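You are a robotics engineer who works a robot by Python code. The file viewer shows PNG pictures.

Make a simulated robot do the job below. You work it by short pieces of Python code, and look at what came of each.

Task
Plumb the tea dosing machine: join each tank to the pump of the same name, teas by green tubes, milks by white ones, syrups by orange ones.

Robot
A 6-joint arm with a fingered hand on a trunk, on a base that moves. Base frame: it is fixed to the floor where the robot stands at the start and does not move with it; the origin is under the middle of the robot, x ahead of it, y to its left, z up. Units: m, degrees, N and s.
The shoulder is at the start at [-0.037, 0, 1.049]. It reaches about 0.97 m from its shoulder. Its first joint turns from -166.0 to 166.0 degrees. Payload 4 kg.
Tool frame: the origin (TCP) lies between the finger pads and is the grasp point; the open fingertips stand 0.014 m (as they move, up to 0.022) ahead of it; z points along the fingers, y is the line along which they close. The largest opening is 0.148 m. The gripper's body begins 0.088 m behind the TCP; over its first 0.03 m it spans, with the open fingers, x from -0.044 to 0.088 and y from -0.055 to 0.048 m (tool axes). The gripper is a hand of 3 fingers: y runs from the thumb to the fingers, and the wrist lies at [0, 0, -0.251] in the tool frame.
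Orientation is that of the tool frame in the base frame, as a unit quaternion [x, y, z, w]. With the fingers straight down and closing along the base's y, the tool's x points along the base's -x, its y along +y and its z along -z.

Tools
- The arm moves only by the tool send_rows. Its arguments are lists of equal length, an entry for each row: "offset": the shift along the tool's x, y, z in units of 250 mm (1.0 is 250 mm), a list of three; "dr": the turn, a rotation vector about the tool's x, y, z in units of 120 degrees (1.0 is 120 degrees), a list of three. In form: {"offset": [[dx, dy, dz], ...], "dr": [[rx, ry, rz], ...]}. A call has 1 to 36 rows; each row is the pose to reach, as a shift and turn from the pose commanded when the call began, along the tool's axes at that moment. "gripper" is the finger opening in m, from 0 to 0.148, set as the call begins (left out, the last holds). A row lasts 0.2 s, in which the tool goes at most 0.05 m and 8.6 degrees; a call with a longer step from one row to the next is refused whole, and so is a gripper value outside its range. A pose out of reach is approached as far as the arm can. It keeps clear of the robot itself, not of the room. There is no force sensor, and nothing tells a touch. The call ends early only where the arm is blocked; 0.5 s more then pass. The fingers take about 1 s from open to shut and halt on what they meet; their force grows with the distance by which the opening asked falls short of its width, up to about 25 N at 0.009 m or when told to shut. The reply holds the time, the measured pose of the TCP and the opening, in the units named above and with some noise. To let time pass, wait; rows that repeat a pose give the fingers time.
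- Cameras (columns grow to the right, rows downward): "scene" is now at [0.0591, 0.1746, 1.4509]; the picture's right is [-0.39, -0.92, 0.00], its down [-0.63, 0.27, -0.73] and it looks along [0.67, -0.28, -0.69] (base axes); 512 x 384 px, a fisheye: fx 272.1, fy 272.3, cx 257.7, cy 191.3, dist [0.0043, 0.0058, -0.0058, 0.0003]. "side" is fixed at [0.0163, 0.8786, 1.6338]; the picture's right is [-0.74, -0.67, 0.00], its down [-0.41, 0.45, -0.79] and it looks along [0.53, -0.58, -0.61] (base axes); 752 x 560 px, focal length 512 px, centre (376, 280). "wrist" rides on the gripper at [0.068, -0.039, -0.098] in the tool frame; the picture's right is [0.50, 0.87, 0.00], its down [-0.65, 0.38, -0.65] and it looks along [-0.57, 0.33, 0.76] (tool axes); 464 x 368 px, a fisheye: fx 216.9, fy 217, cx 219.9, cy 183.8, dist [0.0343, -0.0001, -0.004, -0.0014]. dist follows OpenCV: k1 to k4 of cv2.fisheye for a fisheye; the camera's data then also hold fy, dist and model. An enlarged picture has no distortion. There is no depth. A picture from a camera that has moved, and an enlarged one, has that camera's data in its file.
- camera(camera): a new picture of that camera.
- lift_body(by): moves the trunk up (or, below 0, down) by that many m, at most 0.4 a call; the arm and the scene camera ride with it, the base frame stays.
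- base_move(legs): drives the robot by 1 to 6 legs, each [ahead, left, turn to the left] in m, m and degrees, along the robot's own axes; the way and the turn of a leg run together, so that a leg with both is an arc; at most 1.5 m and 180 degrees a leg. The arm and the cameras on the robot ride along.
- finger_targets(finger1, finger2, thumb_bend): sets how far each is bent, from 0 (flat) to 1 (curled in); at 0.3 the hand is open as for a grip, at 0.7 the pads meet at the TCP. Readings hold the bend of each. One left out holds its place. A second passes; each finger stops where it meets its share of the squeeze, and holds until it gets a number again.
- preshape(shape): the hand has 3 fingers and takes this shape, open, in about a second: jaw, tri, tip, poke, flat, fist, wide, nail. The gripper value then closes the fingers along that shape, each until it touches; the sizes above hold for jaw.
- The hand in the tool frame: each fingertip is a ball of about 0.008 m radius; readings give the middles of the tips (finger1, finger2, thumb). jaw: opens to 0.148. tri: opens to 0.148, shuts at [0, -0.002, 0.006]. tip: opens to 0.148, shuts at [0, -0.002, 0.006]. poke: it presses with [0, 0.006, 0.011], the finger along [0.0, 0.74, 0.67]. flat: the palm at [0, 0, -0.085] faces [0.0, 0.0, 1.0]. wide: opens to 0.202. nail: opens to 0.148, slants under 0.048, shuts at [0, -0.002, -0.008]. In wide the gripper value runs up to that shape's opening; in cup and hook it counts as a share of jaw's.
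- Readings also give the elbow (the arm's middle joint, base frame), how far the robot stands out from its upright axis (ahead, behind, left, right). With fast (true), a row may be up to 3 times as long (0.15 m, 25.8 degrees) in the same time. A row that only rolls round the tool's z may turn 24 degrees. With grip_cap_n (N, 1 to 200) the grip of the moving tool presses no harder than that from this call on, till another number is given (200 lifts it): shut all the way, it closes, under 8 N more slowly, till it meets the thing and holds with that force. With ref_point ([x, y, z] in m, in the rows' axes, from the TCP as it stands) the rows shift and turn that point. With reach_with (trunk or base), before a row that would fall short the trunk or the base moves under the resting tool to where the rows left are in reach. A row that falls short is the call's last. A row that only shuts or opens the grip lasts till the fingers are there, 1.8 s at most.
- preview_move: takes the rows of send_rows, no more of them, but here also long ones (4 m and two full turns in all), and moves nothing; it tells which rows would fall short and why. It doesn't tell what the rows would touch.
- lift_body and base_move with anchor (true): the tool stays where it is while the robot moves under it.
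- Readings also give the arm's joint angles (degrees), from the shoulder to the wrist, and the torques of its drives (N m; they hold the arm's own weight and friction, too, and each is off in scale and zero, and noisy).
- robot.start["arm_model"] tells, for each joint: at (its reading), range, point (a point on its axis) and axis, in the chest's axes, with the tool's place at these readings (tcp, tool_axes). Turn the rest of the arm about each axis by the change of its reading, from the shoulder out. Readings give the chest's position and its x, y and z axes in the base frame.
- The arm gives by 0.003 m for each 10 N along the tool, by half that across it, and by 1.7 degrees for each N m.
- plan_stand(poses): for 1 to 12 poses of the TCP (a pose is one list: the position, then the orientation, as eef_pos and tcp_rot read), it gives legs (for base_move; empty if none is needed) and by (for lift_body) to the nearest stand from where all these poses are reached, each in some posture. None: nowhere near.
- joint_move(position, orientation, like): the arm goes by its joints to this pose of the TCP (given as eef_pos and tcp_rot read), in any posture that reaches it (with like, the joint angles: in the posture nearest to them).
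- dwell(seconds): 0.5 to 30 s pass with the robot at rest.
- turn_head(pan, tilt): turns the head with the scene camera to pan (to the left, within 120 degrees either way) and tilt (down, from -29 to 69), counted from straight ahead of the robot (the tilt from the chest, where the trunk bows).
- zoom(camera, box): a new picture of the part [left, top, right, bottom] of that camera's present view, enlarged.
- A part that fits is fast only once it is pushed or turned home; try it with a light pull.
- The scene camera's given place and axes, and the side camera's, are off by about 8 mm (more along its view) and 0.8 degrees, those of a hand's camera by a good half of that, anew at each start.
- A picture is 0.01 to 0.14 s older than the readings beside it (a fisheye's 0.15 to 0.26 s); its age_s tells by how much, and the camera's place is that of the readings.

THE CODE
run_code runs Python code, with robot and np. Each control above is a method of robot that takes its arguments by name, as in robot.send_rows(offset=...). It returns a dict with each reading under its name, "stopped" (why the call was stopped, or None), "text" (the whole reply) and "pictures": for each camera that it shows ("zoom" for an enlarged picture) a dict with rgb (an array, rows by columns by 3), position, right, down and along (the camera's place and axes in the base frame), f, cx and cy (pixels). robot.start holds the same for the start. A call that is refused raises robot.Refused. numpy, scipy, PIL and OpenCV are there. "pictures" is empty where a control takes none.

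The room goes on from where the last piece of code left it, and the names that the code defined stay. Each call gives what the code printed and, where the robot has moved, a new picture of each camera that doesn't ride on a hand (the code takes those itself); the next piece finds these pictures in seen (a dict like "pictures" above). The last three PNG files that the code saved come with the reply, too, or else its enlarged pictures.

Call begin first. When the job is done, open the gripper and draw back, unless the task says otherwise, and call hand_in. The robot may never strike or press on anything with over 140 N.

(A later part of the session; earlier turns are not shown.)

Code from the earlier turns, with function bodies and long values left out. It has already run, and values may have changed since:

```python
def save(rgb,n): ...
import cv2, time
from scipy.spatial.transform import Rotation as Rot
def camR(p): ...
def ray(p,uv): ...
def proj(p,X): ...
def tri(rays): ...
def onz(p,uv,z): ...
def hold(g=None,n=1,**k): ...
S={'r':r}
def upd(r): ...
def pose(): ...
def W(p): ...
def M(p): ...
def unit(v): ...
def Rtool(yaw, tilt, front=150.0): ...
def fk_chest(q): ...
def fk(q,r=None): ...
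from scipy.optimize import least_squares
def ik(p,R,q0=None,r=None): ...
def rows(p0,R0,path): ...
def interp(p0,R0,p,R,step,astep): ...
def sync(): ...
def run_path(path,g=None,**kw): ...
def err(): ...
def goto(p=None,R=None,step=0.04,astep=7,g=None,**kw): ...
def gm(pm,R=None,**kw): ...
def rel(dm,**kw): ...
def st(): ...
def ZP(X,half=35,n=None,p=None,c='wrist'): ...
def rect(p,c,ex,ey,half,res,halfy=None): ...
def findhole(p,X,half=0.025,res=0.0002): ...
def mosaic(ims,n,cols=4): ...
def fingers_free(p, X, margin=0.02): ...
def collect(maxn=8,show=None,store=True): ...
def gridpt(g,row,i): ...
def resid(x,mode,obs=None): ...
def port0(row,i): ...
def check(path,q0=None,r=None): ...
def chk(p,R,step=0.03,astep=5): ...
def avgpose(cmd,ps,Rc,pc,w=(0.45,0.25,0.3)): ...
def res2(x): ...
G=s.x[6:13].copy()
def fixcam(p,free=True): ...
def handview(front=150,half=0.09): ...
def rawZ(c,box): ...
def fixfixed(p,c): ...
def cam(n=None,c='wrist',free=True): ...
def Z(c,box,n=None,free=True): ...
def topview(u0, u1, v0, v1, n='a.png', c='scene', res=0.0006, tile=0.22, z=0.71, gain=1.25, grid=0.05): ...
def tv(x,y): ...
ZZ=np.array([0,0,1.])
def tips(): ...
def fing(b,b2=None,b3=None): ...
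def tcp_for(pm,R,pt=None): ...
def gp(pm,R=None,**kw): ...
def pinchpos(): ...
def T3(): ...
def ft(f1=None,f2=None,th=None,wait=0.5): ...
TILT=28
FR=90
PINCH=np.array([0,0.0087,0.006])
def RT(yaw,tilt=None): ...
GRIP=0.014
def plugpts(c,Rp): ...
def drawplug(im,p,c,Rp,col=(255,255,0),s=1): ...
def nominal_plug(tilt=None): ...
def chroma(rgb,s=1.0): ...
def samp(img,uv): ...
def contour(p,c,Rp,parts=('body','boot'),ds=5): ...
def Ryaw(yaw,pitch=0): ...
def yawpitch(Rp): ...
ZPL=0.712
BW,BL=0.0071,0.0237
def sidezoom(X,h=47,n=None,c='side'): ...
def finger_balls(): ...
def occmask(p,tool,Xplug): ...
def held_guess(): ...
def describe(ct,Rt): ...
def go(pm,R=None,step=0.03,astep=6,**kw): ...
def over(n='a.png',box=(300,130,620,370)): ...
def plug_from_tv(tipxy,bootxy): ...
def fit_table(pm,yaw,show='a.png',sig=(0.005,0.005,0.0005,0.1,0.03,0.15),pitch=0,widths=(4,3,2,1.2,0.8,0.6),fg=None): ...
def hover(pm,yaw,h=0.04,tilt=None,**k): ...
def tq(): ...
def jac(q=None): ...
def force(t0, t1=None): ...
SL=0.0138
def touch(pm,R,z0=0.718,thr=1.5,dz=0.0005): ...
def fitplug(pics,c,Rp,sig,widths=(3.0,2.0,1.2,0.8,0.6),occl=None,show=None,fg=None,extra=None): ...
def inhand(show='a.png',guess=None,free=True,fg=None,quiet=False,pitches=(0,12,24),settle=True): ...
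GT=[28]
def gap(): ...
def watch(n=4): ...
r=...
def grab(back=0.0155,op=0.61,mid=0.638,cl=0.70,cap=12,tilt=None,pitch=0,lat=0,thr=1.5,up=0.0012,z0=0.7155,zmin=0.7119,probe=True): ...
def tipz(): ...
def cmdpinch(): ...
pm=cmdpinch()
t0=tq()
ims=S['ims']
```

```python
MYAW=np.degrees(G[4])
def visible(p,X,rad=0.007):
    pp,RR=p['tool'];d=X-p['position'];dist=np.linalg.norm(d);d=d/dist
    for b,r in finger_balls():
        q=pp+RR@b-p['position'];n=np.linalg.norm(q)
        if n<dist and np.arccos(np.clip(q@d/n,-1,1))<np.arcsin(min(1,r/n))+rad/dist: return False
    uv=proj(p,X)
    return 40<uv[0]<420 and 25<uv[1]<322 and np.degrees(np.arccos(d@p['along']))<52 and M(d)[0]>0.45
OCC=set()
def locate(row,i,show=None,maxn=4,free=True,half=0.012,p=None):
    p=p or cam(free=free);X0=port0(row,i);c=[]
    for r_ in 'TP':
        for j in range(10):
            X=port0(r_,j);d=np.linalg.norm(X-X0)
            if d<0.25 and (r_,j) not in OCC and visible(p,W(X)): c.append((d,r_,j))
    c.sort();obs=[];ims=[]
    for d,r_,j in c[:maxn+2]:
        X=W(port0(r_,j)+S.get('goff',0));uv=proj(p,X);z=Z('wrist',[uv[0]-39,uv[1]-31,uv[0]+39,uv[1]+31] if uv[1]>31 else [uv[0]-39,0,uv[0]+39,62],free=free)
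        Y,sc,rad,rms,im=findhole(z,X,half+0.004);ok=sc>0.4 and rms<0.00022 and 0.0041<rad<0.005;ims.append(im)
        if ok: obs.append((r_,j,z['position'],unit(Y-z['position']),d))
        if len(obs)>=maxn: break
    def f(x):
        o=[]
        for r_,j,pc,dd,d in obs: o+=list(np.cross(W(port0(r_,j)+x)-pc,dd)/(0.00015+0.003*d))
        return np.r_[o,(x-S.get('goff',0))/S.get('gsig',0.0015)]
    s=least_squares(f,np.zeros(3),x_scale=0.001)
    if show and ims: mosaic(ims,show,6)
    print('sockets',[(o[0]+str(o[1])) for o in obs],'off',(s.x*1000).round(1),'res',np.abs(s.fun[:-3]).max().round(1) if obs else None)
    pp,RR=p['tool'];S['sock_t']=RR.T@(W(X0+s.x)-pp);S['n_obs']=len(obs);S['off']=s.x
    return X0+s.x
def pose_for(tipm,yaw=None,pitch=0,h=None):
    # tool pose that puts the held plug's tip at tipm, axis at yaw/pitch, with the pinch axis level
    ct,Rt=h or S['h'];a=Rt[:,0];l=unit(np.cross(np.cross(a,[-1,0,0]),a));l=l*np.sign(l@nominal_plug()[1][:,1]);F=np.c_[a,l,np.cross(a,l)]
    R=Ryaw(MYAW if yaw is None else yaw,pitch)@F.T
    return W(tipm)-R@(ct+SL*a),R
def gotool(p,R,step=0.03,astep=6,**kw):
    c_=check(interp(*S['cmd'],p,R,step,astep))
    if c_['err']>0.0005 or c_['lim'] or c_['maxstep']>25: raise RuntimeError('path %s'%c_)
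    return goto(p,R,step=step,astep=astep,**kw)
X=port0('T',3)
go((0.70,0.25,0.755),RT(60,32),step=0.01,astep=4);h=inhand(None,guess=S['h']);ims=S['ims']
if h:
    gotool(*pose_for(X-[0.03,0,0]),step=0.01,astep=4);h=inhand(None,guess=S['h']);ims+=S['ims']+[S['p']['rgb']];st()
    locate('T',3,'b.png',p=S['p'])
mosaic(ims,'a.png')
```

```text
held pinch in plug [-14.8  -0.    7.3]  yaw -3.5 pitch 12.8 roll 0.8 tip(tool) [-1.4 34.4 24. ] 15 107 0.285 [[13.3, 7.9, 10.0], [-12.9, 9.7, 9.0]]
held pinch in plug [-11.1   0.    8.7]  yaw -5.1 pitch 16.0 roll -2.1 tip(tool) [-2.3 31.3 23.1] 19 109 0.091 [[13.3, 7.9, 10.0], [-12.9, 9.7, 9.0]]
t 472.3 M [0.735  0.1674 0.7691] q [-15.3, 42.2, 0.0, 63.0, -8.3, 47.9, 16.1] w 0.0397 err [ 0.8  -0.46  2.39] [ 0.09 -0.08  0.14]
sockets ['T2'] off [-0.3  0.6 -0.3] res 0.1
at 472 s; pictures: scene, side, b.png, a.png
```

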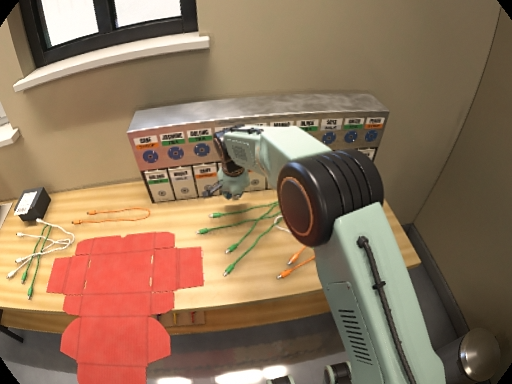

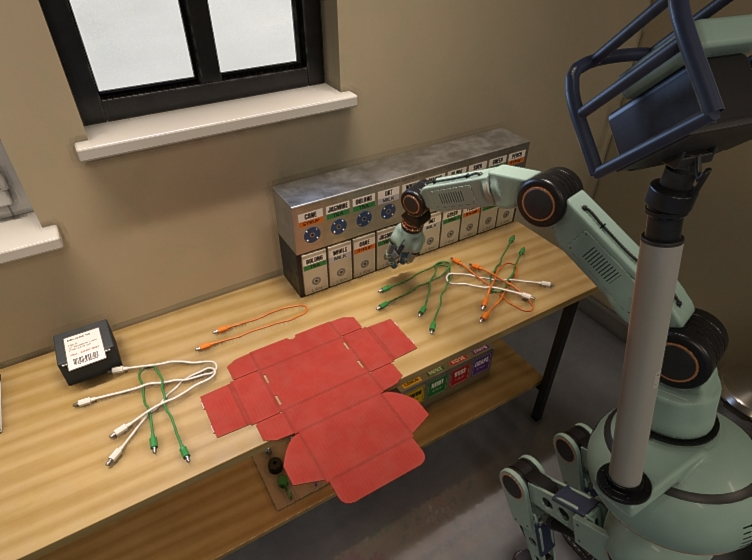

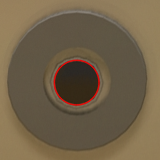

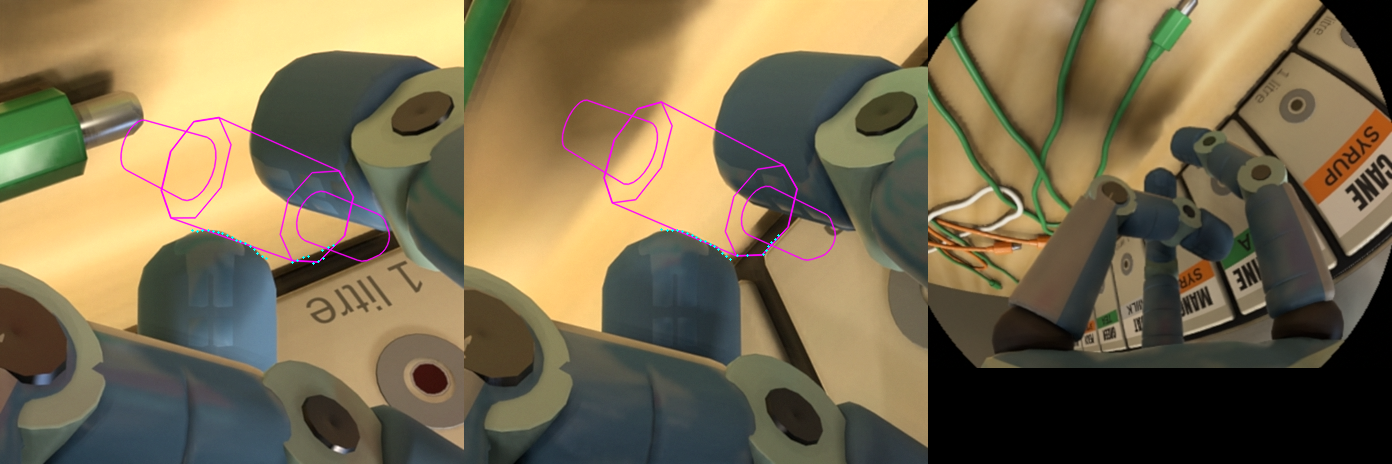

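```python
AZ=[30.,150.,270.]
def setcfg(top,tilt):
    global FR,TILT,TOP,PAIR,ETOP,PINCH,ELAT
    TOP=top;FR=AZ[top];TILT=tilt;PAIR=[k for k in range(3) if k!=top];a=np.radians(FR);ETOP=np.array([np.cos(a),np.sin(a),0]);PINCH=-0.0085*ETOP+[0,0,0.006]
    ELAT=np.cross(-ZZ,ETOP);GT[0]=tilt
def nominal_plug(tilt=None):
    t=np.radians(TILT if tilt is None else tilt);ax=ETOP*np.cos(t)+ZZ*np.sin(t);upv=ETOP*np.sin(t)-ZZ*np.cos(t)
    return PINCH+GRIP*ax,np.c_[ax,np.cross(upv,ax),upv]
def TT(): return np.array(S['r']['fingertips'])
def midtip(): return TT()[PAIR].mean(0)
def gap(): T=TT();return round(float(np.linalg.norm(T[PAIR[0]]-T[PAIR[1]]))*1000,1)
def T3(): T=TT();return np.round(np.c_[T@ETOP,T@ELAT,T[:,2]][PAIR+[TOP]]*1000,1).tolist()
def fp(b=None,top=None,wait=0.5):
    v=[None]*3
    if b is not None: v[PAIR[0]],v[PAIR[1]]=(b,b) if np.isscalar(b) else b
    v[TOP]=top;return ft(*v,wait=wait)
def finger_balls():
    out=[];T=TT()
    for k in range(3):
        e=np.array([np.cos(np.radians(AZ[k])),np.sin(np.radians(AZ[k])),0]);tip=T[k];rho=tip@e
        j2=tip+np.interp(rho,[0.008,0.027,0.047,0.081],[0.0124,0.0114,0.0095,0.0])*e+[0,0,-0.017];j1=e*np.interp(rho,[0.008,0.027,0.047,0.081],[0.0368,0.0496,0.06,0.07])+[0,0,-0.041];b=e*0.033+[0,0,-0.09]
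        for a,b_,r in[(tip,j2,0.0105),(j2,j1,0.0118),(j1,b,0.012)]:
            for t in np.linspace(0,1,6): out.append((a+(b_-a)*t,r))
    return out
def describe(ct,Rt):
    cn,Rn=nominal_plug(GT[0]);d=Rn.T@Rt[:,0]
    return 'pinch in plug %s  yaw %.1f pitch %.1f roll %.1f tip(tool) %s'%(np.round(Rt.T@(midtip()-ct)*1000,1),np.degrees(np.arctan2(d[1],d[0])),np.degrees(np.arcsin(d[2])),np.degrees(Rot.from_matrix(Rn.T@Rt).as_rotvec()[0]),np.round((ct+SL*Rt[:,0])*1000,1))
rel((-0.08,0,0.1))
ft(0.5,0.5,None,0);ft(None,None,0.5,0.5)
setcfg(0,52)
for b,t in [(0.61,0.61),(0.63,0.63),(0.642,0.66),(0.65,0.68)]:
    fp(b,t);print(b,t,T3(),gap())
for pm,y in [((0.69,0.25,0.713),90),((0.69,0.25,0.713),45),((0.775,0.169,0.7525),0),((0.775,0.40,0.7525),0),((0.775,0.01,0.7525),0),((0.775,-0.3,0.7525),0),((0.775,0.169,0.9045),0),((0.775,0.01,0.9045),0)]:
    R=RT(y);print(pm,y,*ik(tcp_for(pm,R),R,[-10,40,0,80,40 if y>10 else -40,40,0]))
go((0.64,0.2,0.86),RT(60,40));upd(hold(n=2));st()
fp(0.65,0.64);p=cam();pp,RR=p['tool'];c,Rp=nominal_plug()
z=ZP(pp+RR@c,60,None,p);im=z['rgb'].copy();drawplug(im,z,pp+RR@c,RR@Rp)
for k in(0.02,0.03,0.04): cv2.circle(im,tuple(int(x) for x in proj(z,pp+RR@(c+k*Rp[:,0]))),3,(255,0,255),-1)
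mosaic([im,p['rgb']],'a.png')
```

```text
0.61 0.61 [[-12.3, -21.7, 6.2], [-12.5, 21.1, 6.2], [24.5, -0.2, 6.3]] 42.7
0.63 0.63 [[-10.6, -18.8, 6.1], [-10.8, 17.5, 6.0], [21.5, -0.4, 5.9]] 36.4
0.642 0.66 [[-10.1, -16.9, 6.6], [-9.4, 16.4, 5.9], [15.2, -0.6, 5.4]] 33.3
0.65 0.68 [[-9.0, -15.4, 6.2], [-9.0, 15.2, 6.2], [12.4, -0.6, 6.1]] 30.6
(0.69, 0.25, 0.713) 90 [ -4.6607  54.2122   0.      61.5196  59.4948  64.0287 -59.4603] 2.118107859579775e-16
(0.69, 0.25, 0.713) 45 [-12.1183  38.6481   0.      98.2898 120.8622  27.9909 -88.1049] 1.8221029362867904e-16
(0.775, 0.169, 0.7525) 0 [-17.5697  38.6497   0.      89.1869  55.3922 -19.3037  13.9155] 2.0843698808342475e-16
(0.775, 0.4, 0.7525) 0 [-36.8711  55.9459   0.      55.5992 -75.9482  33.9056 151.0937] 2.3046079143529757e-16
(0.775, 0.01, 0.7525) 0 [ -1.0798  35.2861   0.      95.4895   3.5961 -15.2903  56.9762] 1.7385617105811385e-16
(0.775, -0.3, 0.7525) 0 [ 29.3173  46.1684   0.      74.7879 -85.4502 -26.3429 131.306 ] 2.826706492917995e-16
(0.775, 0.169, 0.9045) 0 [-18.6447  24.9289   0.      86.0922 108.2853 -17.6734 -40.881 ] 3.1741758952092904e-16
(0.775, 0.01, 0.9045) 0 [ -1.1572  20.7877   0.      92.4464 -24.013    2.4985  84.4703] 2.8770699778591163e-16
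t 484.7 M [0.6415 0.2017 0.8723] q [-7.3, 19.6, 0.0, 95.8, 52.5, 38.4, -31.9] w 0.0101 err [ 0.18 -0.65  2.24] [ 0.03 -0.03  0.17]
at 486 s; pictures: scene, side, a.png
```

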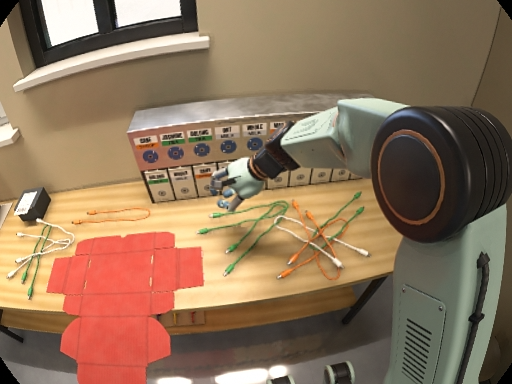

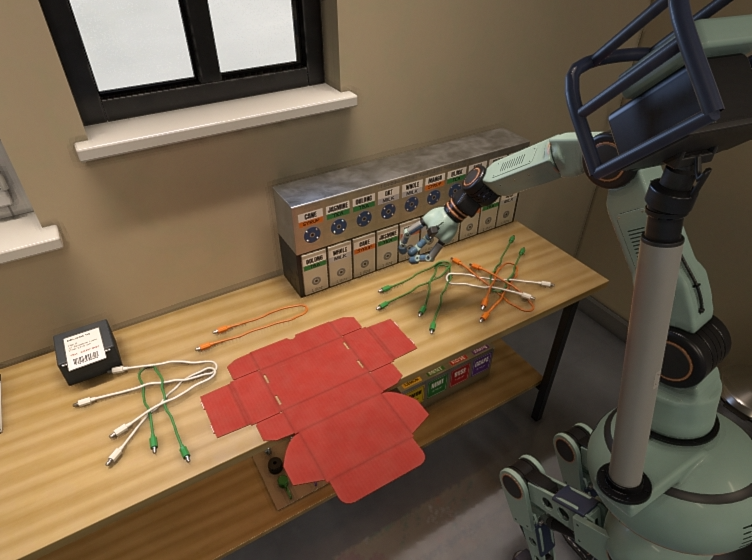

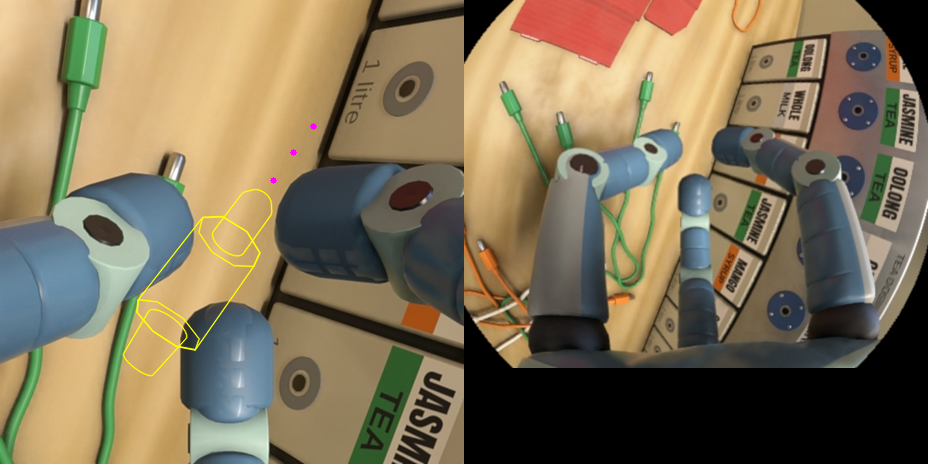

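```python
def plug_from_px(p,tipuv,bootuv,z=ZPL):
    a=M(onz(p,tipuv,z));b=M(onz(p,bootuv,z));d=unit(a-b);pm=(a+b)/2+d*(0.0237-SL-GRIP);pm[2]=z
    return pm,np.degrees(np.arctan2(d[1],d[0]))
def fit_table(pm,yaw,show='a.png',sig=(0.005,0.005,0.0005,0.1,0.03,0.15),pitch=0,widths=(4,3,2,1.2,0.8,0.6),fg=None):
    upd(hold(n=2));p=cam();z=ZP(W(pm),44,None,p);Rp=Ryaw(yaw,pitch);c=W(pm)+GRIP*Rp[:,0]
    m=occmask(z,z['tool'],W(pm))
    c,Rp,info=fitplug([z],c,Rp,sig,widths=widths,occl=[m],show=show,fg=fg);S['tp']=(c,Rp);S['z']=z;S['p']=p;S['info']=info;S['col']=S['fg']
    print('plug',M(c-GRIP*Rp[:,0]),np.round(yawpitch(Rp),1),info);return c,Rp
def hover(pm,yaw,h=0.012,back=0.025,tilt=None,op=0.56,**k):
    R=RT(yaw,tilt);pm=np.array(pm,float);d=M(Ryaw(yaw)[:,0]);fp(op,0.58,wait=0)
    go(pm+[0,0,0.09]-back*d,R);go(pm+[0,0,0.014+h]-back*d,R,step=0.02);return fit_table(pm,yaw,**k)
def grab(back=0.015,op=0.61,mid=0.64,cl=0.70,cap=12,tilt=None,pitch=0,lat=0,thr=1.5,up=0.001,z0=0.717,zmin=0.7119,probe=True,top=0.62):
    c,Rp=S['tp'];yaw=yawpitch(Rp)[0];pm=M(c-back*Rp[:,0]+lat*Rp[:,1]);tilt=TILT if tilt is None else tilt;GT[0]=tilt;R=RT(yaw,tilt+pitch);pm[2]=z0
    fp(op,top,wait=0);go(pm+[0,0,0.02],R,step=0.015);go(pm+[0,0,0.004],R,step=0.005,grip_cap_n=cap)
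    fp(mid-0.004,wait=0);go(pm,R,step=0.001);upd(hold(n=1));t0=tq();log=[]
    while probe and pm[2]>zmin+1e-5:
        pm[2]-=0.0006;go(pm,R);upd(hold(n=1));F=force(t0);log.append((round(float(pm[2]),4),round(float(F[2]),1)))
        if F[2]>thr: break
    if probe:
        pm[2]+=up+0.001;go(pm,R);fp(mid,wait=0);pm[2]-=0.001;go(pm,R);upd(hold(n=1))
    f0=force(t0).round(1);r=fp(cl);print(log[-2:],'before',f0,'shut',pinchpos(),force(t0).round(1),T3()[:2],gap())
def inhand(show='a.png',guess=None,free=True,fg=None,quiet=False,pitches=(0,12,-12),settle=True):
    if settle: upd(hold(n=2))
    p=cam(free=free);pp,RR=p['tool'];cn,Rn=nominal_plug(GT[0]);uv=proj(p,pp+RR@(midtip()+0.006*Rn[:,0]));z=Z('wrist',[uv[0]-56,uv[1]-44,uv[0]+56,uv[1]+44],free=free);pp,RR=z['tool']
    S['z']=z;S['p']=p;mid=midtip();m=occmask(z,z['tool'],pp+RR@PINCH);midw=pp+RR@mid
    gs=[guess] if guess else []
    for a in (pitches if not guess else ()):
        Rt=Rn@Rot.from_euler('y',-a,degrees=True).as_matrix();gs.append((mid+0.0155*Rt[:,0]-0.0015*Rt[:,2],Rt))
    best=None
    for ct,Rt in gs:
        c,Rp,info=fitplug([z],pp+RR@ct,RR@Rt,(0.004,0.003,0.003,0.15,0.2,0.12),occl=[m],fg=fg,widths=(3,2,1.2,0.8,0.6,0.6),extra=lambda c,Rp:[(midw-c)@Rp[:,1]/0.0004])
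        if best is None or info['inl']>best[2]['inl']: best=(c,Rp,info,S['ims'],S['fg'])
    c,Rp,info,S['ims'],f_=best;S['info']=info
    if show: mosaic(S['ims'],show)
    h=(RR.T@(c-pp),RR.T@Rp);good=info['inl']>=30 and gap()>22
    if not quiet or not good: print('held' if good else 'NOT HELD?',describe(*h),info['inl'],info['n'],info['mad'],T3()[:2],gap())
    if good: S['h']=h
    return h if good else None
pm,yaw=plug_from_px(p,(185,73),(181,112));print(pm,yaw)
hover(pm,yaw);ims=S['ims']
if S['info']['inl']>40:
    grab()
    rel((0,0,0.010),step=0.003);rel((0,0,0.015),step=0.015)
    h=inhand();ims+=S['ims']
mosaic(ims,'a.png')
```

```text
[0.661  0.2688 0.712 ] 106.11251772401384
plug [0.6597 0.2711 0.7117] [99.  -1.7] {'x': [2.6, 0.6, -0.3, 1.1, 1.6, -7.1], 'inl': 85, 'n': 86, 'mad': 0.047}
[(0.7134, 0.3), (0.7128, 2.3)] before [ 0.   0.3 -0.2] shut [0.6603 0.2705 0.7175] [0.9 0.1 2.7] [[-9.0, -14.6, 10.3], [-7.9, 11.6, 7.8]] 26.3
NOT HELD? pinch in plug [-15.2   0.    1.4]  yaw -2.0 pitch -9.0 roll -1.0 tip(tool) [ 2.5  2.  34. ] 10 106 0.123 [[-15.8, -5.6, 9.6], [-3.5, 6.6, 6.3]] 17.7
at 510 s; pictures: scene, side, a.png
```

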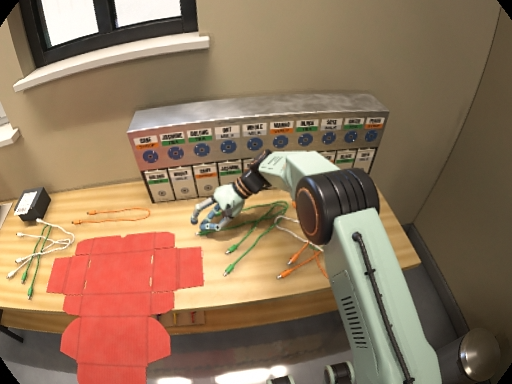

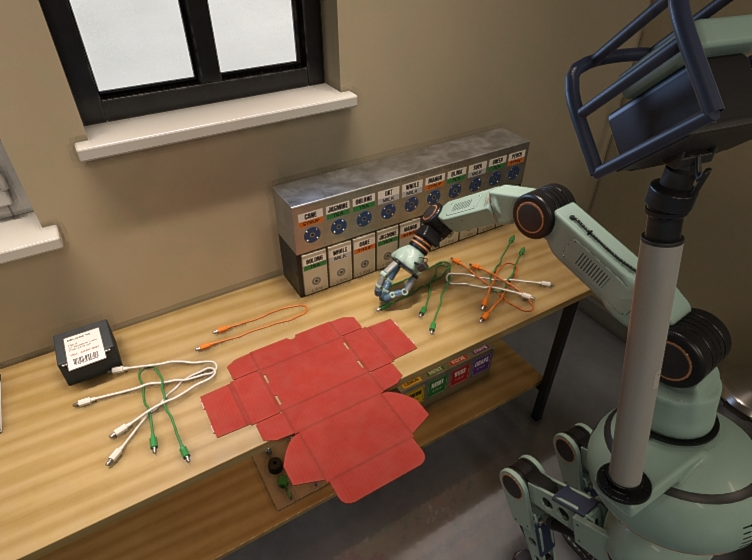

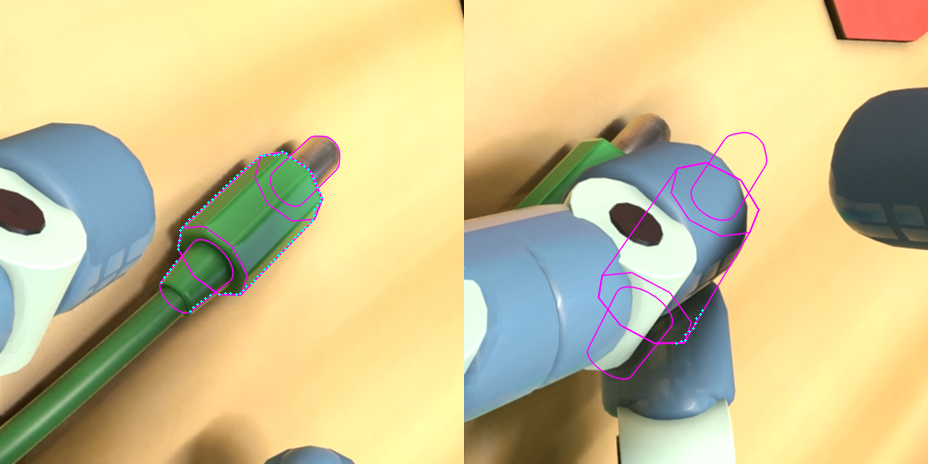

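```python
def approach(back=0.015,op=0.61,mid=0.636,cap=12,tilt=None,pitch=0,lat=0,thr=1.5,up=0.001,z0=0.716,zmin=0.7113,top=0.62):
    c,Rp=S['tp'];yaw=yawpitch(Rp)[0];pm=M(c-back*Rp[:,0]+lat*Rp[:,1]);tilt=TILT if tilt is None else tilt;GT[0]=tilt;R=RT(yaw,tilt+pitch);pm[2]=z0
    fp(op,top,wait=0);go(pm+[0,0,0.02],R,step=0.015);go(pm+[0,0,0.005],R,step=0.005,grip_cap_n=cap)
    fp(mid-0.003,wait=0);go(pm,R,step=0.001);upd(hold(n=1));t0=tq();log=[]
    while pm[2]>zmin+1e-5:
        pm[2]-=0.0006;go(pm,R);upd(hold(n=1));F=force(t0);log.append((round(float(pm[2]),4),round(float(F[2]),1)))
        if F[2]>thr: break
    pm[2]+=up+0.001;go(pm,R);fp(mid,wait=0);pm[2]-=0.001;go(pm,R);upd(hold(n=1));print(log[-3:],force(t0).round(1));S['t0']=t0
def pinchzoom():
    p=cam(free=False);pp,RR=p['tool'];uv=proj(p,pp+RR@(PINCH+0.006*nominal_plug()[1][:,0]));return Z('wrist',[uv[0]-56,uv[1]-44,uv[0]+56,uv[1]+44],free=False)
fp(0.56,0.58)
hover(M(S['tp'][0]-GRIP*S['tp'][1][:,0]),99);ims=S['ims']
approach(cap=6)
ims.append(pinchzoom()['rgb'])
for b in [0.645,0.652,0.659,0.666,0.673,0.68]:
    fp(b);print(b,S['r']['bend'],T3()[:2],gap(),pinchpos(),force(S['t0']).round(1));ims.append(pinchzoom()['rgb'])
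mosaic([cv2.resize(i,(348,348),interpolation=cv2.INTER_AREA) for i in ims],'a.png',4)
```

```text
plug [0.6546 0.2736 0.7117] [95.7 -0.1] {'x': [3.3, 4.7, -0.0, -17.8, 0.6, -3.3], 'inl': 48, 'n': 89, 'mad': 0.107}
[(0.7148, -0.1), (0.7142, 1.0), (0.7136, 3.2)] [-0.4 -0.2  0.7]
0.645 [0.62, 0.64, 0.64] [[-9.2, -16.2, 6.0], [-10.0, 16.6, 5.9]] 32.8 [0.6548 0.2732 0.7156] [-0.3 -0.2 -0. ]
0.652 [0.62, 0.65, 0.65] [[-8.8, -14.4, 5.9], [-8.7, 15.5, 5.8]] 29.9 [0.6548 0.2732 0.7156] [0.1 0.  0.1]
0.659 [0.62, 0.65, 0.65] [[-8.8, -14.4, 5.9], [-8.7, 15.5, 5.8]] 29.9 [0.6548 0.2732 0.7156] [-0.1 -0.6  0.3]
0.666 [0.62, 0.65, 0.67] [[-7.8, -14.9, 7.0], [-8.7, 13.2, 5.7]] 28.2 [0.6548 0.2732 0.7156] [-0.1 -0.6  0.3]
0.673 [0.62, 0.65, 0.67] [[-8.0, -14.3, 7.3], [-6.5, 11.0, 6.6]] 25.4 [0.6548 0.2732 0.7157] [ 0.3 -0.2  0.4]
0.68 [0.62, 0.64, 0.69] [[-8.4, -16.1, 7.2], [-5.4, 9.8, 5.5]] 26.1 [0.6548 0.2732 0.7158] [ 0.4 -0.1  0.9]
at 535 s; pictures: scene, side, a.png
```

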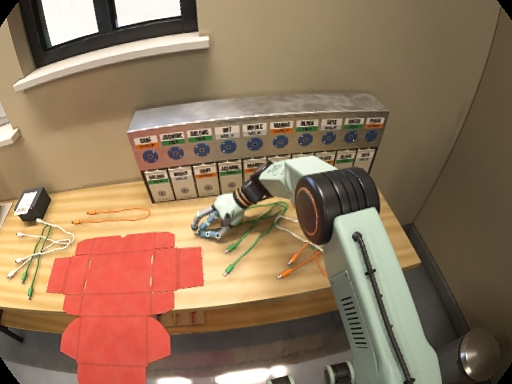

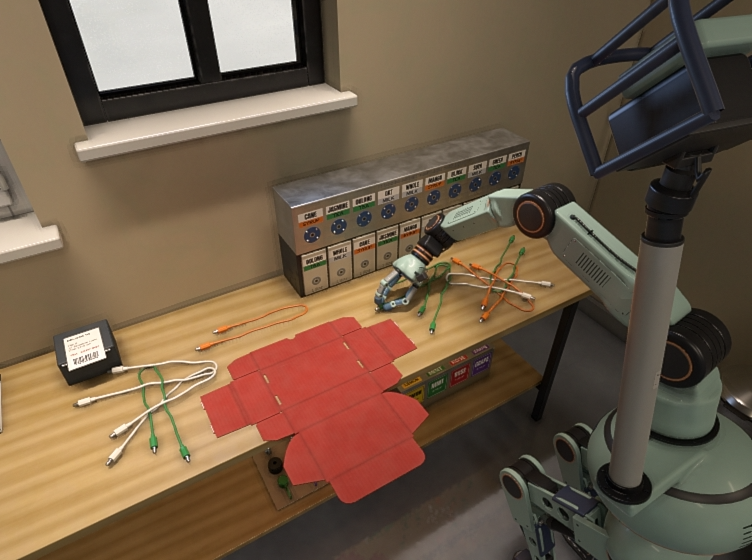

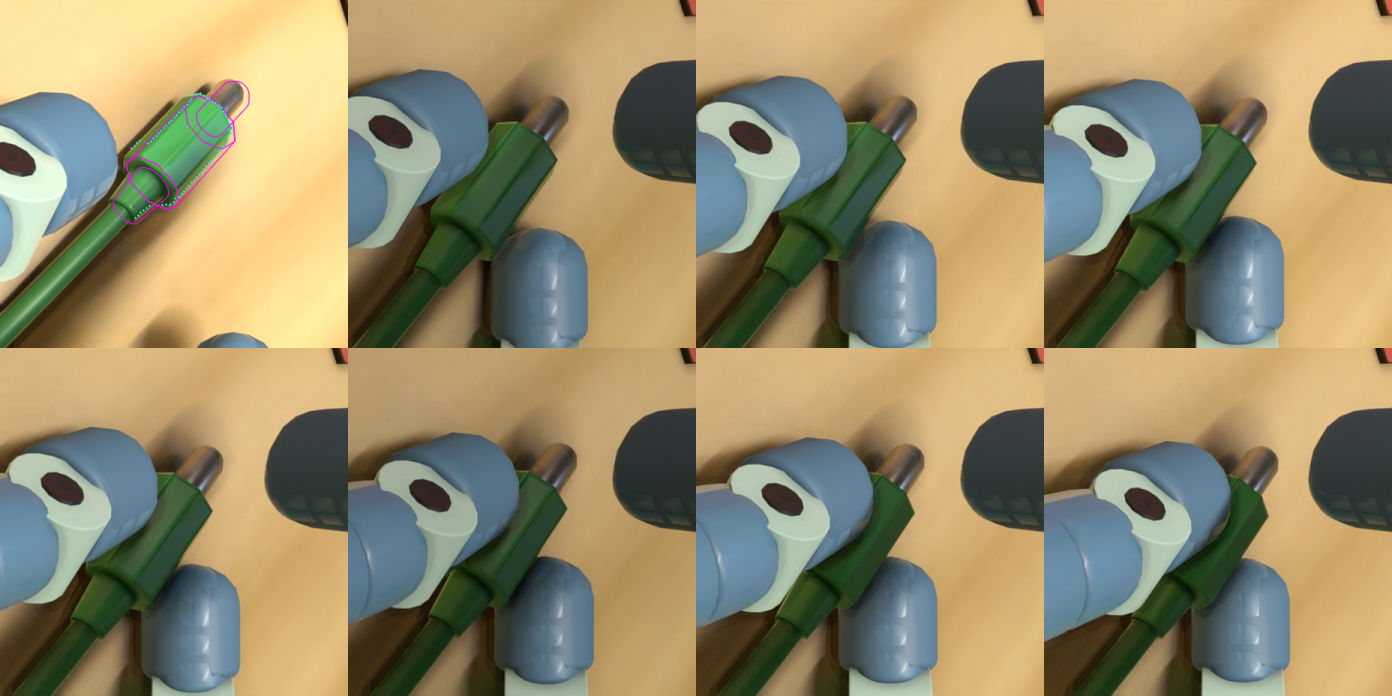

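```python
fp(0.58,0.58);rel((0,0,0.01),step=0.005);rel((0,-0.02,0.005),step=0.01)
c,Rp=fit_table(M(S['tp'][0]-GRIP*S['tp'][1][:,0])+[0.002,-0.002,0],99,None);ims=S['ims']
rel((0,0,0.06))
def Rvert(yaw,az):  # tool straight down; tool azimuth az points along machine yaw
    return Rtool(yaw,0,az)
yaw=yawpitch(Rp)[0];mid=M(c-BL/2*Rp[:,0])
R=Rvert(yaw,0);print(ik(W(mid),R))
NP=np.array([0,-0.004,-0.0085])
def gt(pm,R,pt,**k): return gotool(W(pm)-R@pt,R,**k)
gt([mid[0],mid[1],0.79],R,NP)
upd(robot.preshape(shape='nail'));upd(hold(0.036,n=2,grip_cap_n=8));print(S['r']['fingertips'])
pm=mid.copy();pm[2]=0.735;gt(pm,R,NP,step=0.015);pm[2]=0.718;gt(pm,R,NP,step=0.004);upd(hold(n=1));t0=tq();ims.append(ZP(W(mid),50)['rgb'])
for k in range(12):
    pm[2]-=0.0007;gt(pm,R,NP);upd(hold(n=1));F=force(t0);print(round(pm[2],4),F.round(1),end=';')
    if F[2]>1.5: break
r=upd(hold(0.0,n=1));upd(hold(n=2));print(r['width'],S['r']['fingertips'],force(t0).round(1));ims.append(ZP(W(mid),50)['rgb'])
rel((0,0,0.03),step=0.008);upd(hold(n=2));print(S['r']['width'],S['r']['fingertips']);z=ZP(pose()[0],50);ims.append(z['rgb']);mosaic(ims,'a.png')
sidezoom(pose()[0],30,'b.png');
```

```text
plug [0.6556 0.2749 0.7119] [97.8 -0.2] {'x': [3.4, 0.5, 0.2, 2.1, 0.2, -1.2], 'inl': 90, 'n': 94, 'mad': 0.051}
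(array([-24.8289,  51.6059,   0.    ,  53.7987,  -5.8352,  63.3437,  19.1198]), np.float64(3.4623282305351075e-16))
[[0.0224, 0.0131, -0.0081], [-0.0225, 0.0132, -0.0081], [-0.0003, -0.0274, -0.008]]
0.7173 [ 0.1 -0.2  0. ];0.7166 [ 0.4 -0.3 -0.2];0.7159 [-0.  -0.1 -0.1];0.7152 [ 0.1 -0.   0.2];0.7145 [-0.  -0.1  0.2];0.7138 [ 0.3 -0.3 -0.2];0.7131 [ 0.1 -0.1  0.2];0.7124 [ 0.1 -0.1 -0. ];0.7117 [ 0.2 -0.1  1.4];0.711 [-0.4 -0.4  2. ];0.026 [[0.0107, 0.0069, -0.0095], [-0.0118, 0.0094, -0.0091], [-0.0004, -0.0183, -0.0088]] [ 0.  -0.3  0.1]
0.0175 [[0.011, 0.0067, -0.0085], [-0.0131, 0.0077, -0.009], [0.0002, -0.018, -0.008]]
at 560 s; pictures: scene, side, a.png, b.png
```

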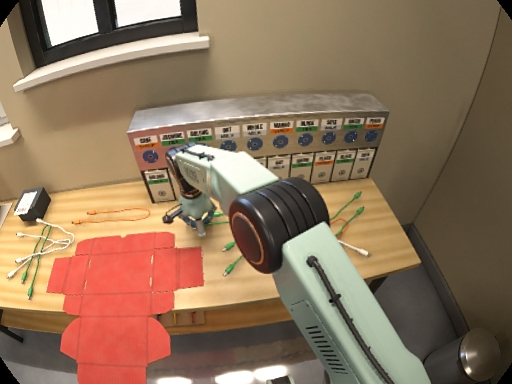

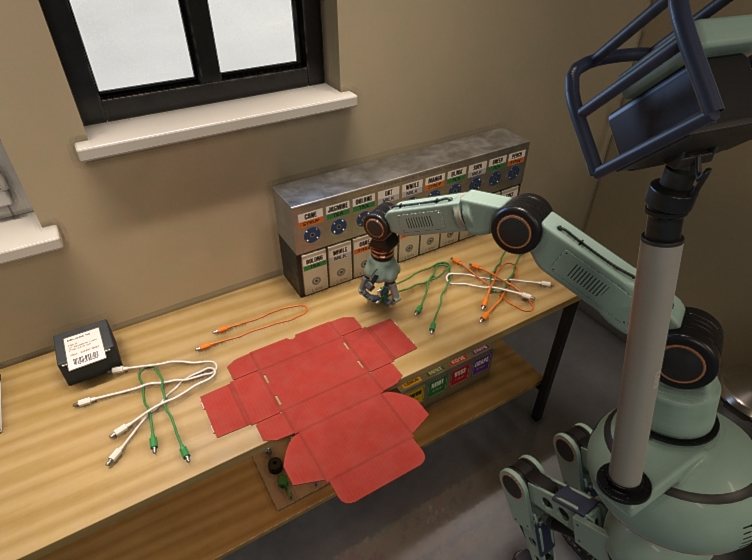

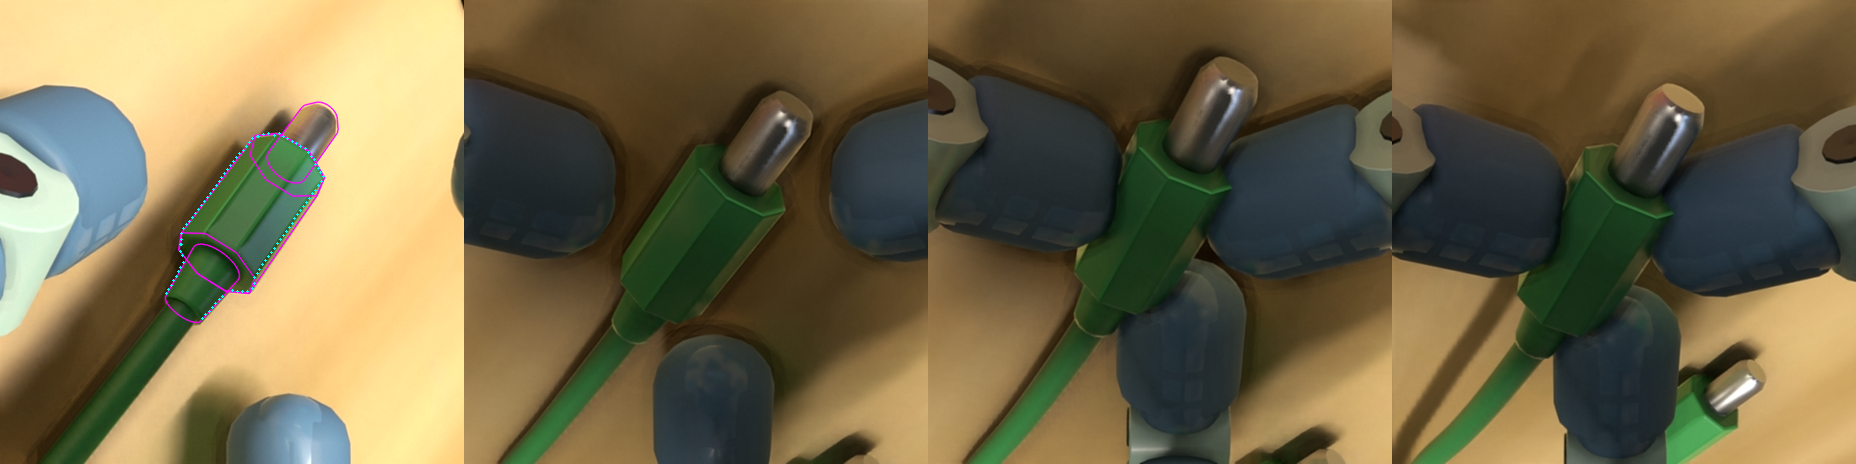

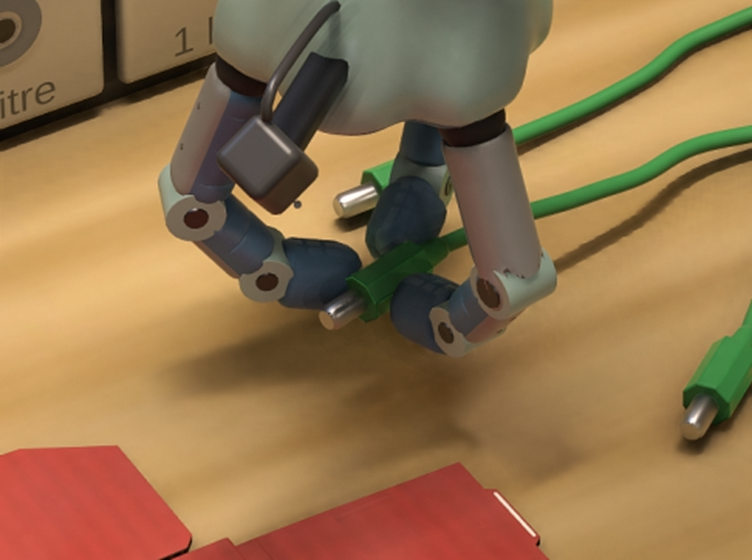

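```python
def nail_balls():
    out=[];T=TT()
    for k in range(3):
        e=np.array([np.cos(np.radians(AZ[k])),np.sin(np.radians(AZ[k])),0]);tip=T[k];j2=tip+0.02*e+[0,0,-0.005];j1=e*(0.043+0.7*(tip@e))+[0,0,-0.042];b=e*0.033+[0,0,-0.09]
        for a,b_,r in[(tip+0.002*e,j2,0.0095),(j2,j1,0.0118),(j1,b,0.012)]:
            for t in np.linspace(0,1,6): out.append((a+(b_-a)*t,r))
    return out
jaw_balls=finger_balls
def finger_balls(): return nail_balls() if S['r']['shape']=='nail' and TT()[:,2].max()<0 else jaw_balls()
def fit_held(gs,show='a.png',free=True,half=50,sig=(0.004,0.003,0.003,0.3,0.2,0.2),fg=None,extra=None,widths=(3,2,1.2,0.8,0.6,0.6)):
    p=cam(free=free);pp,RR=p['tool'];z=ZP(pp+RR@(gs[0][0]-0.009*gs[0][1][:,0]),half,None,p) if free else None
    if z is None:
        uv=proj(p,pp+RR@(gs[0][0]-0.009*gs[0][1][:,0]));z=Z('wrist',[uv[0]-half*1.26,uv[1]-half,uv[0]+half*1.26,uv[1]+half],free=False)
    pp,RR=z['tool'];S['z']=z;S['p']=p;best=None
    for ct,Rt in gs:
        m=occmask(z,z['tool'],pp+RR@(ct-0.012*Rt[:,0]))
        c,Rp,info=fitplug([z],pp+RR@ct,RR@Rt,sig,occl=[m],fg=fg,widths=widths,extra=(lambda c,Rp:extra(RR.T@(c-pp),RR.T@Rp)) if extra else None)
        if best is None or info['inl']>best[2]['inl']: best=(c,Rp,info,S['ims'])
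    c,Rp,S['info'],S['ims']=best
    if show: mosaic(S['ims'],show)
    return RR.T@(c-pp),RR.T@Rp
Rv1=np.c_[[1,0,0],[0,-1,0],[0,0,-1.]]
h=fit_held([(np.array([0.012,-0.005,zz]),Rv1@Rot.from_euler('x',rl,degrees=True).as_matrix()) for zz in(-0.009,-0.013) for rl in (0,22)],'b.png');print(h[0],h[1][:,0],S['info'])
upd(hold(0.0,n=2,grip_cap_n=15));print(S['r']['width'],S['r']['fingertips'])
ims=[]
for pm,y in [((0.64,0.27,0.86),90),((0.62,0.27,0.98),90),((0.60,0.33,1.08),90)]:
    gt(pm,Rvert(y,0),NP,step=0.015);upd(hold(n=2));print(S['r']['width']);ims.append(Z('side',(280,110,600,400))['rgb'][::1,::1])
mosaic([cv2.resize(i,None,fx=0.75,fy=0.75,interpolation=cv2.INTER_AREA) for i in ims],'a.png',3)
```

```text
[ 0.013  -0.0055 -0.007 ] [ 0.9964 -0.084  -0.009 ] {'x': [1.1, -1.4, -1.7, 19.8, 2.1, 4.4], 'inl': 48, 'n': 92, 'mad': 0.078}
0.017 [[0.0099, 0.006, -0.0098], [-0.012, 0.0076, -0.0088], [-0.0004, -0.0179, -0.0092]]
0.016
0.0155
Traceback (most recent call last):
  File "code51", line 28, in <module>
    gt(pm,Rvert(y,0),NP,step=0.015);upd(hold(n=2));print(S['r']['width']);ims.append(Z('side',(280,110,600,400))['rgb'][::1,::1])
    ~~^^^^^^^^^^^^^^^^^^^^^^^^^^^^^
  File "code50", line 10, in gt
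    def gt(pm,R,pt,**k): return gotool(W(pm)-R@pt,R,**k)
                                ~~~~~~^^^^^^^^^^^^^^^^^^
  File "code46", line 39, in gotool
    if c_['err']>0.0005 or c_['lim'] or c_['maxstep']>25: raise RuntimeError('path %s'%c_)
                                                          ^^^^^^^^^^^^^^^^^^^^^^^^^^^^^^^^
RuntimeError: path {'q': array([-35.1,  43.3,   0. ,  12.1,  -7.9, 109.8,  31.2]), 'maxstep': np.float64(13.3), 'err': np.float64(0.0204), 'min5': np.float64(94.7), 'lim': False}
at 567 s; pictures: scene, side, b.png
```

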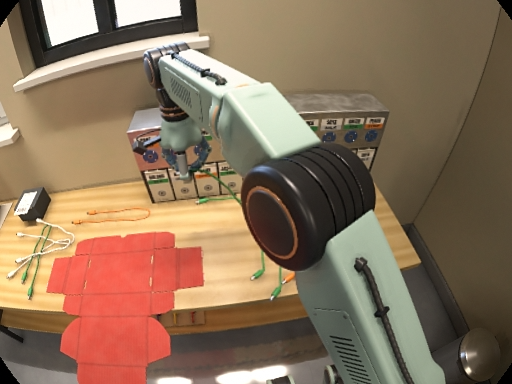

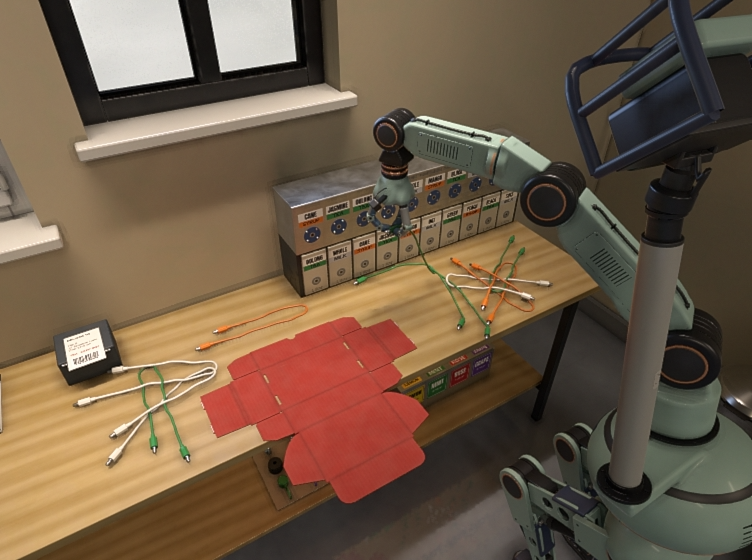

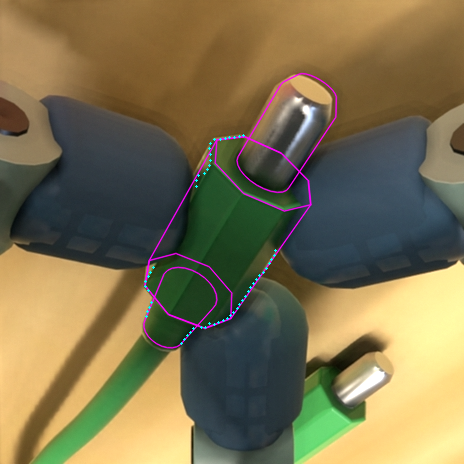

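```python
Z('side',(340,190,560,355),'a.png');cam('b.png');print(T3(),S['r']['width'])
```

```text
[[-6.8, -12.1, -8.4], [-8.4, 13.9, -8.2], [12.4, 0.1, -9.0]] 0.0155
at 567 s; pictures: a.png, b.png
```

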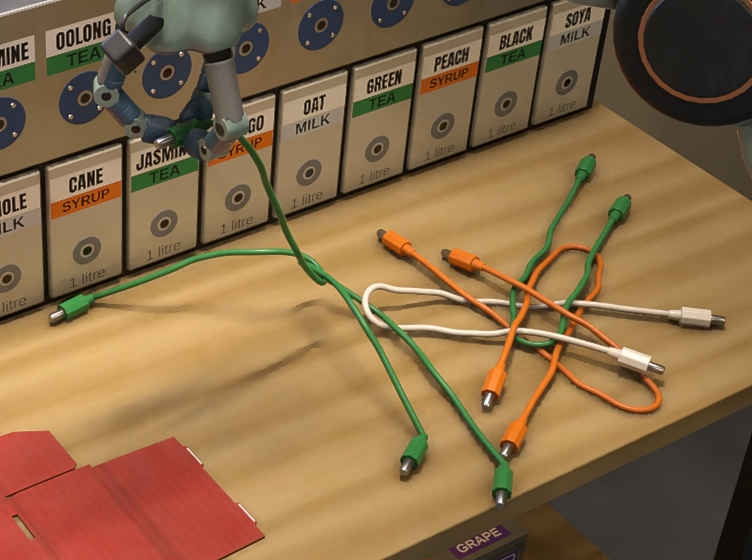

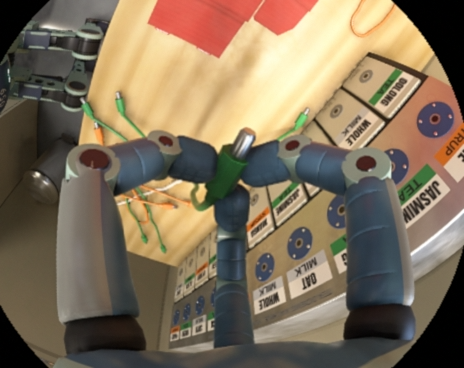

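```python
ims=[]
for k in range(2):
    r=upd(robot.lift_body(by=0.09));sync();upd(hold(n=2));print(M(r['eef_pos']),r['width'],r['trunk travel left (down, up)']);ims.append(Z('side',(320,130,580,360))['rgb'])
mosaic(ims,'a.png',3)
```

```text
[0.624  0.2701 1.0618] 0.0155 [-0.189, 0.128]
[0.6223 0.2714 1.1516] 0.0156 [-0.279, 0.038]
at 571 s; pictures: scene, side, a.png
```

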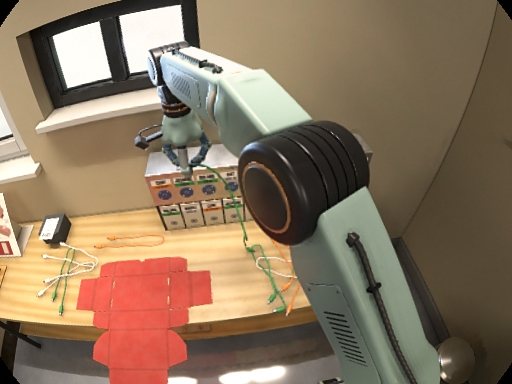

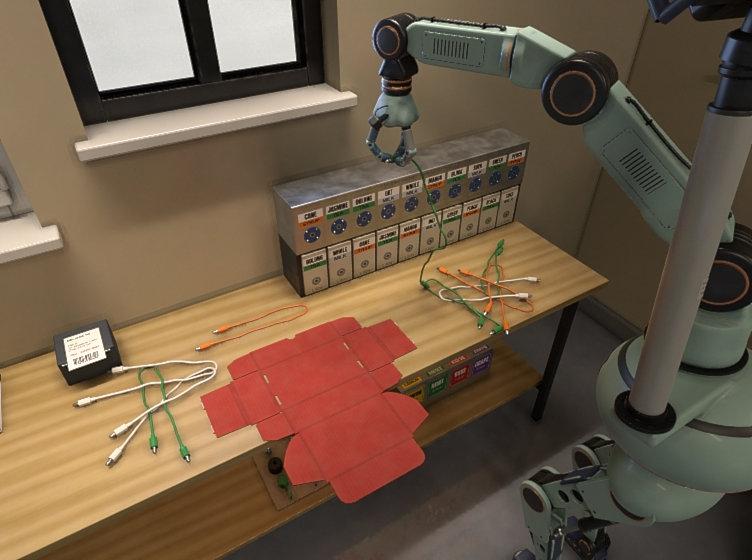

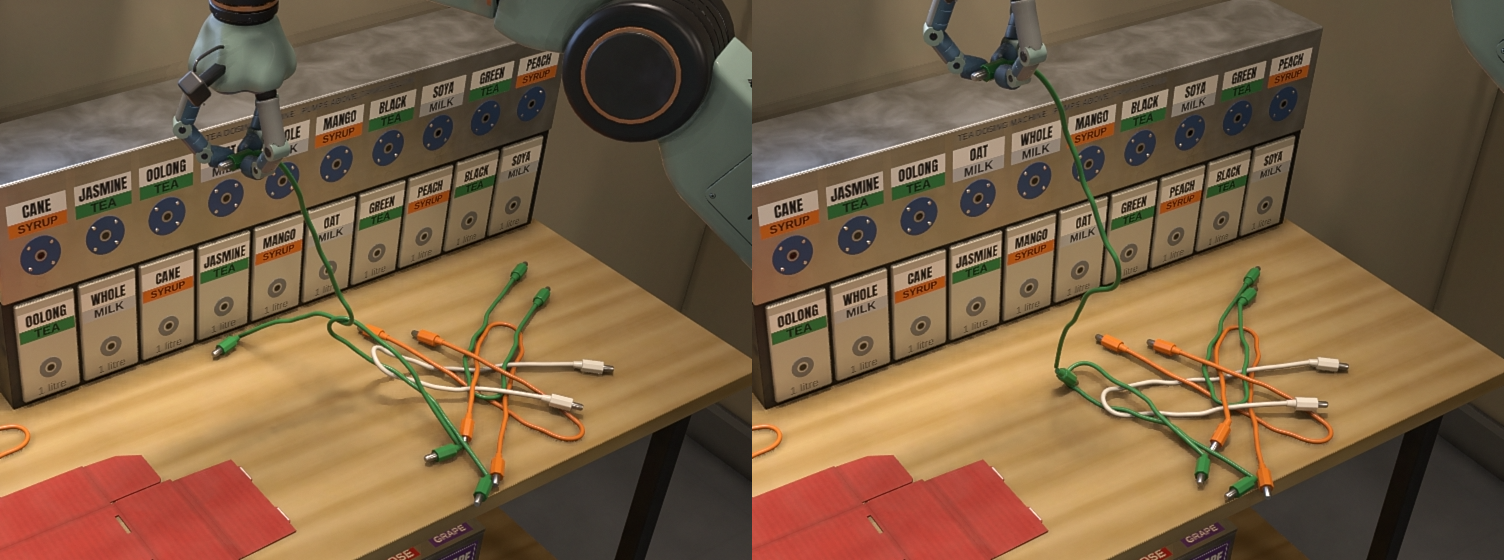

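```python
ims=[]
for pm in [(0.60,0.25,1.19),(0.57,0.25,1.225)]:
    gt(pm,Rvert(90,0),NP,step=0.01);upd(hold(n=3));ims.append(Z('side',(350,210,570,360))['rgb'])
mosaic(ims,'a.png',3);print(S['r']['width'])
```

```text
0.0159
at 578 s; pictures: scene, side, a.png
```

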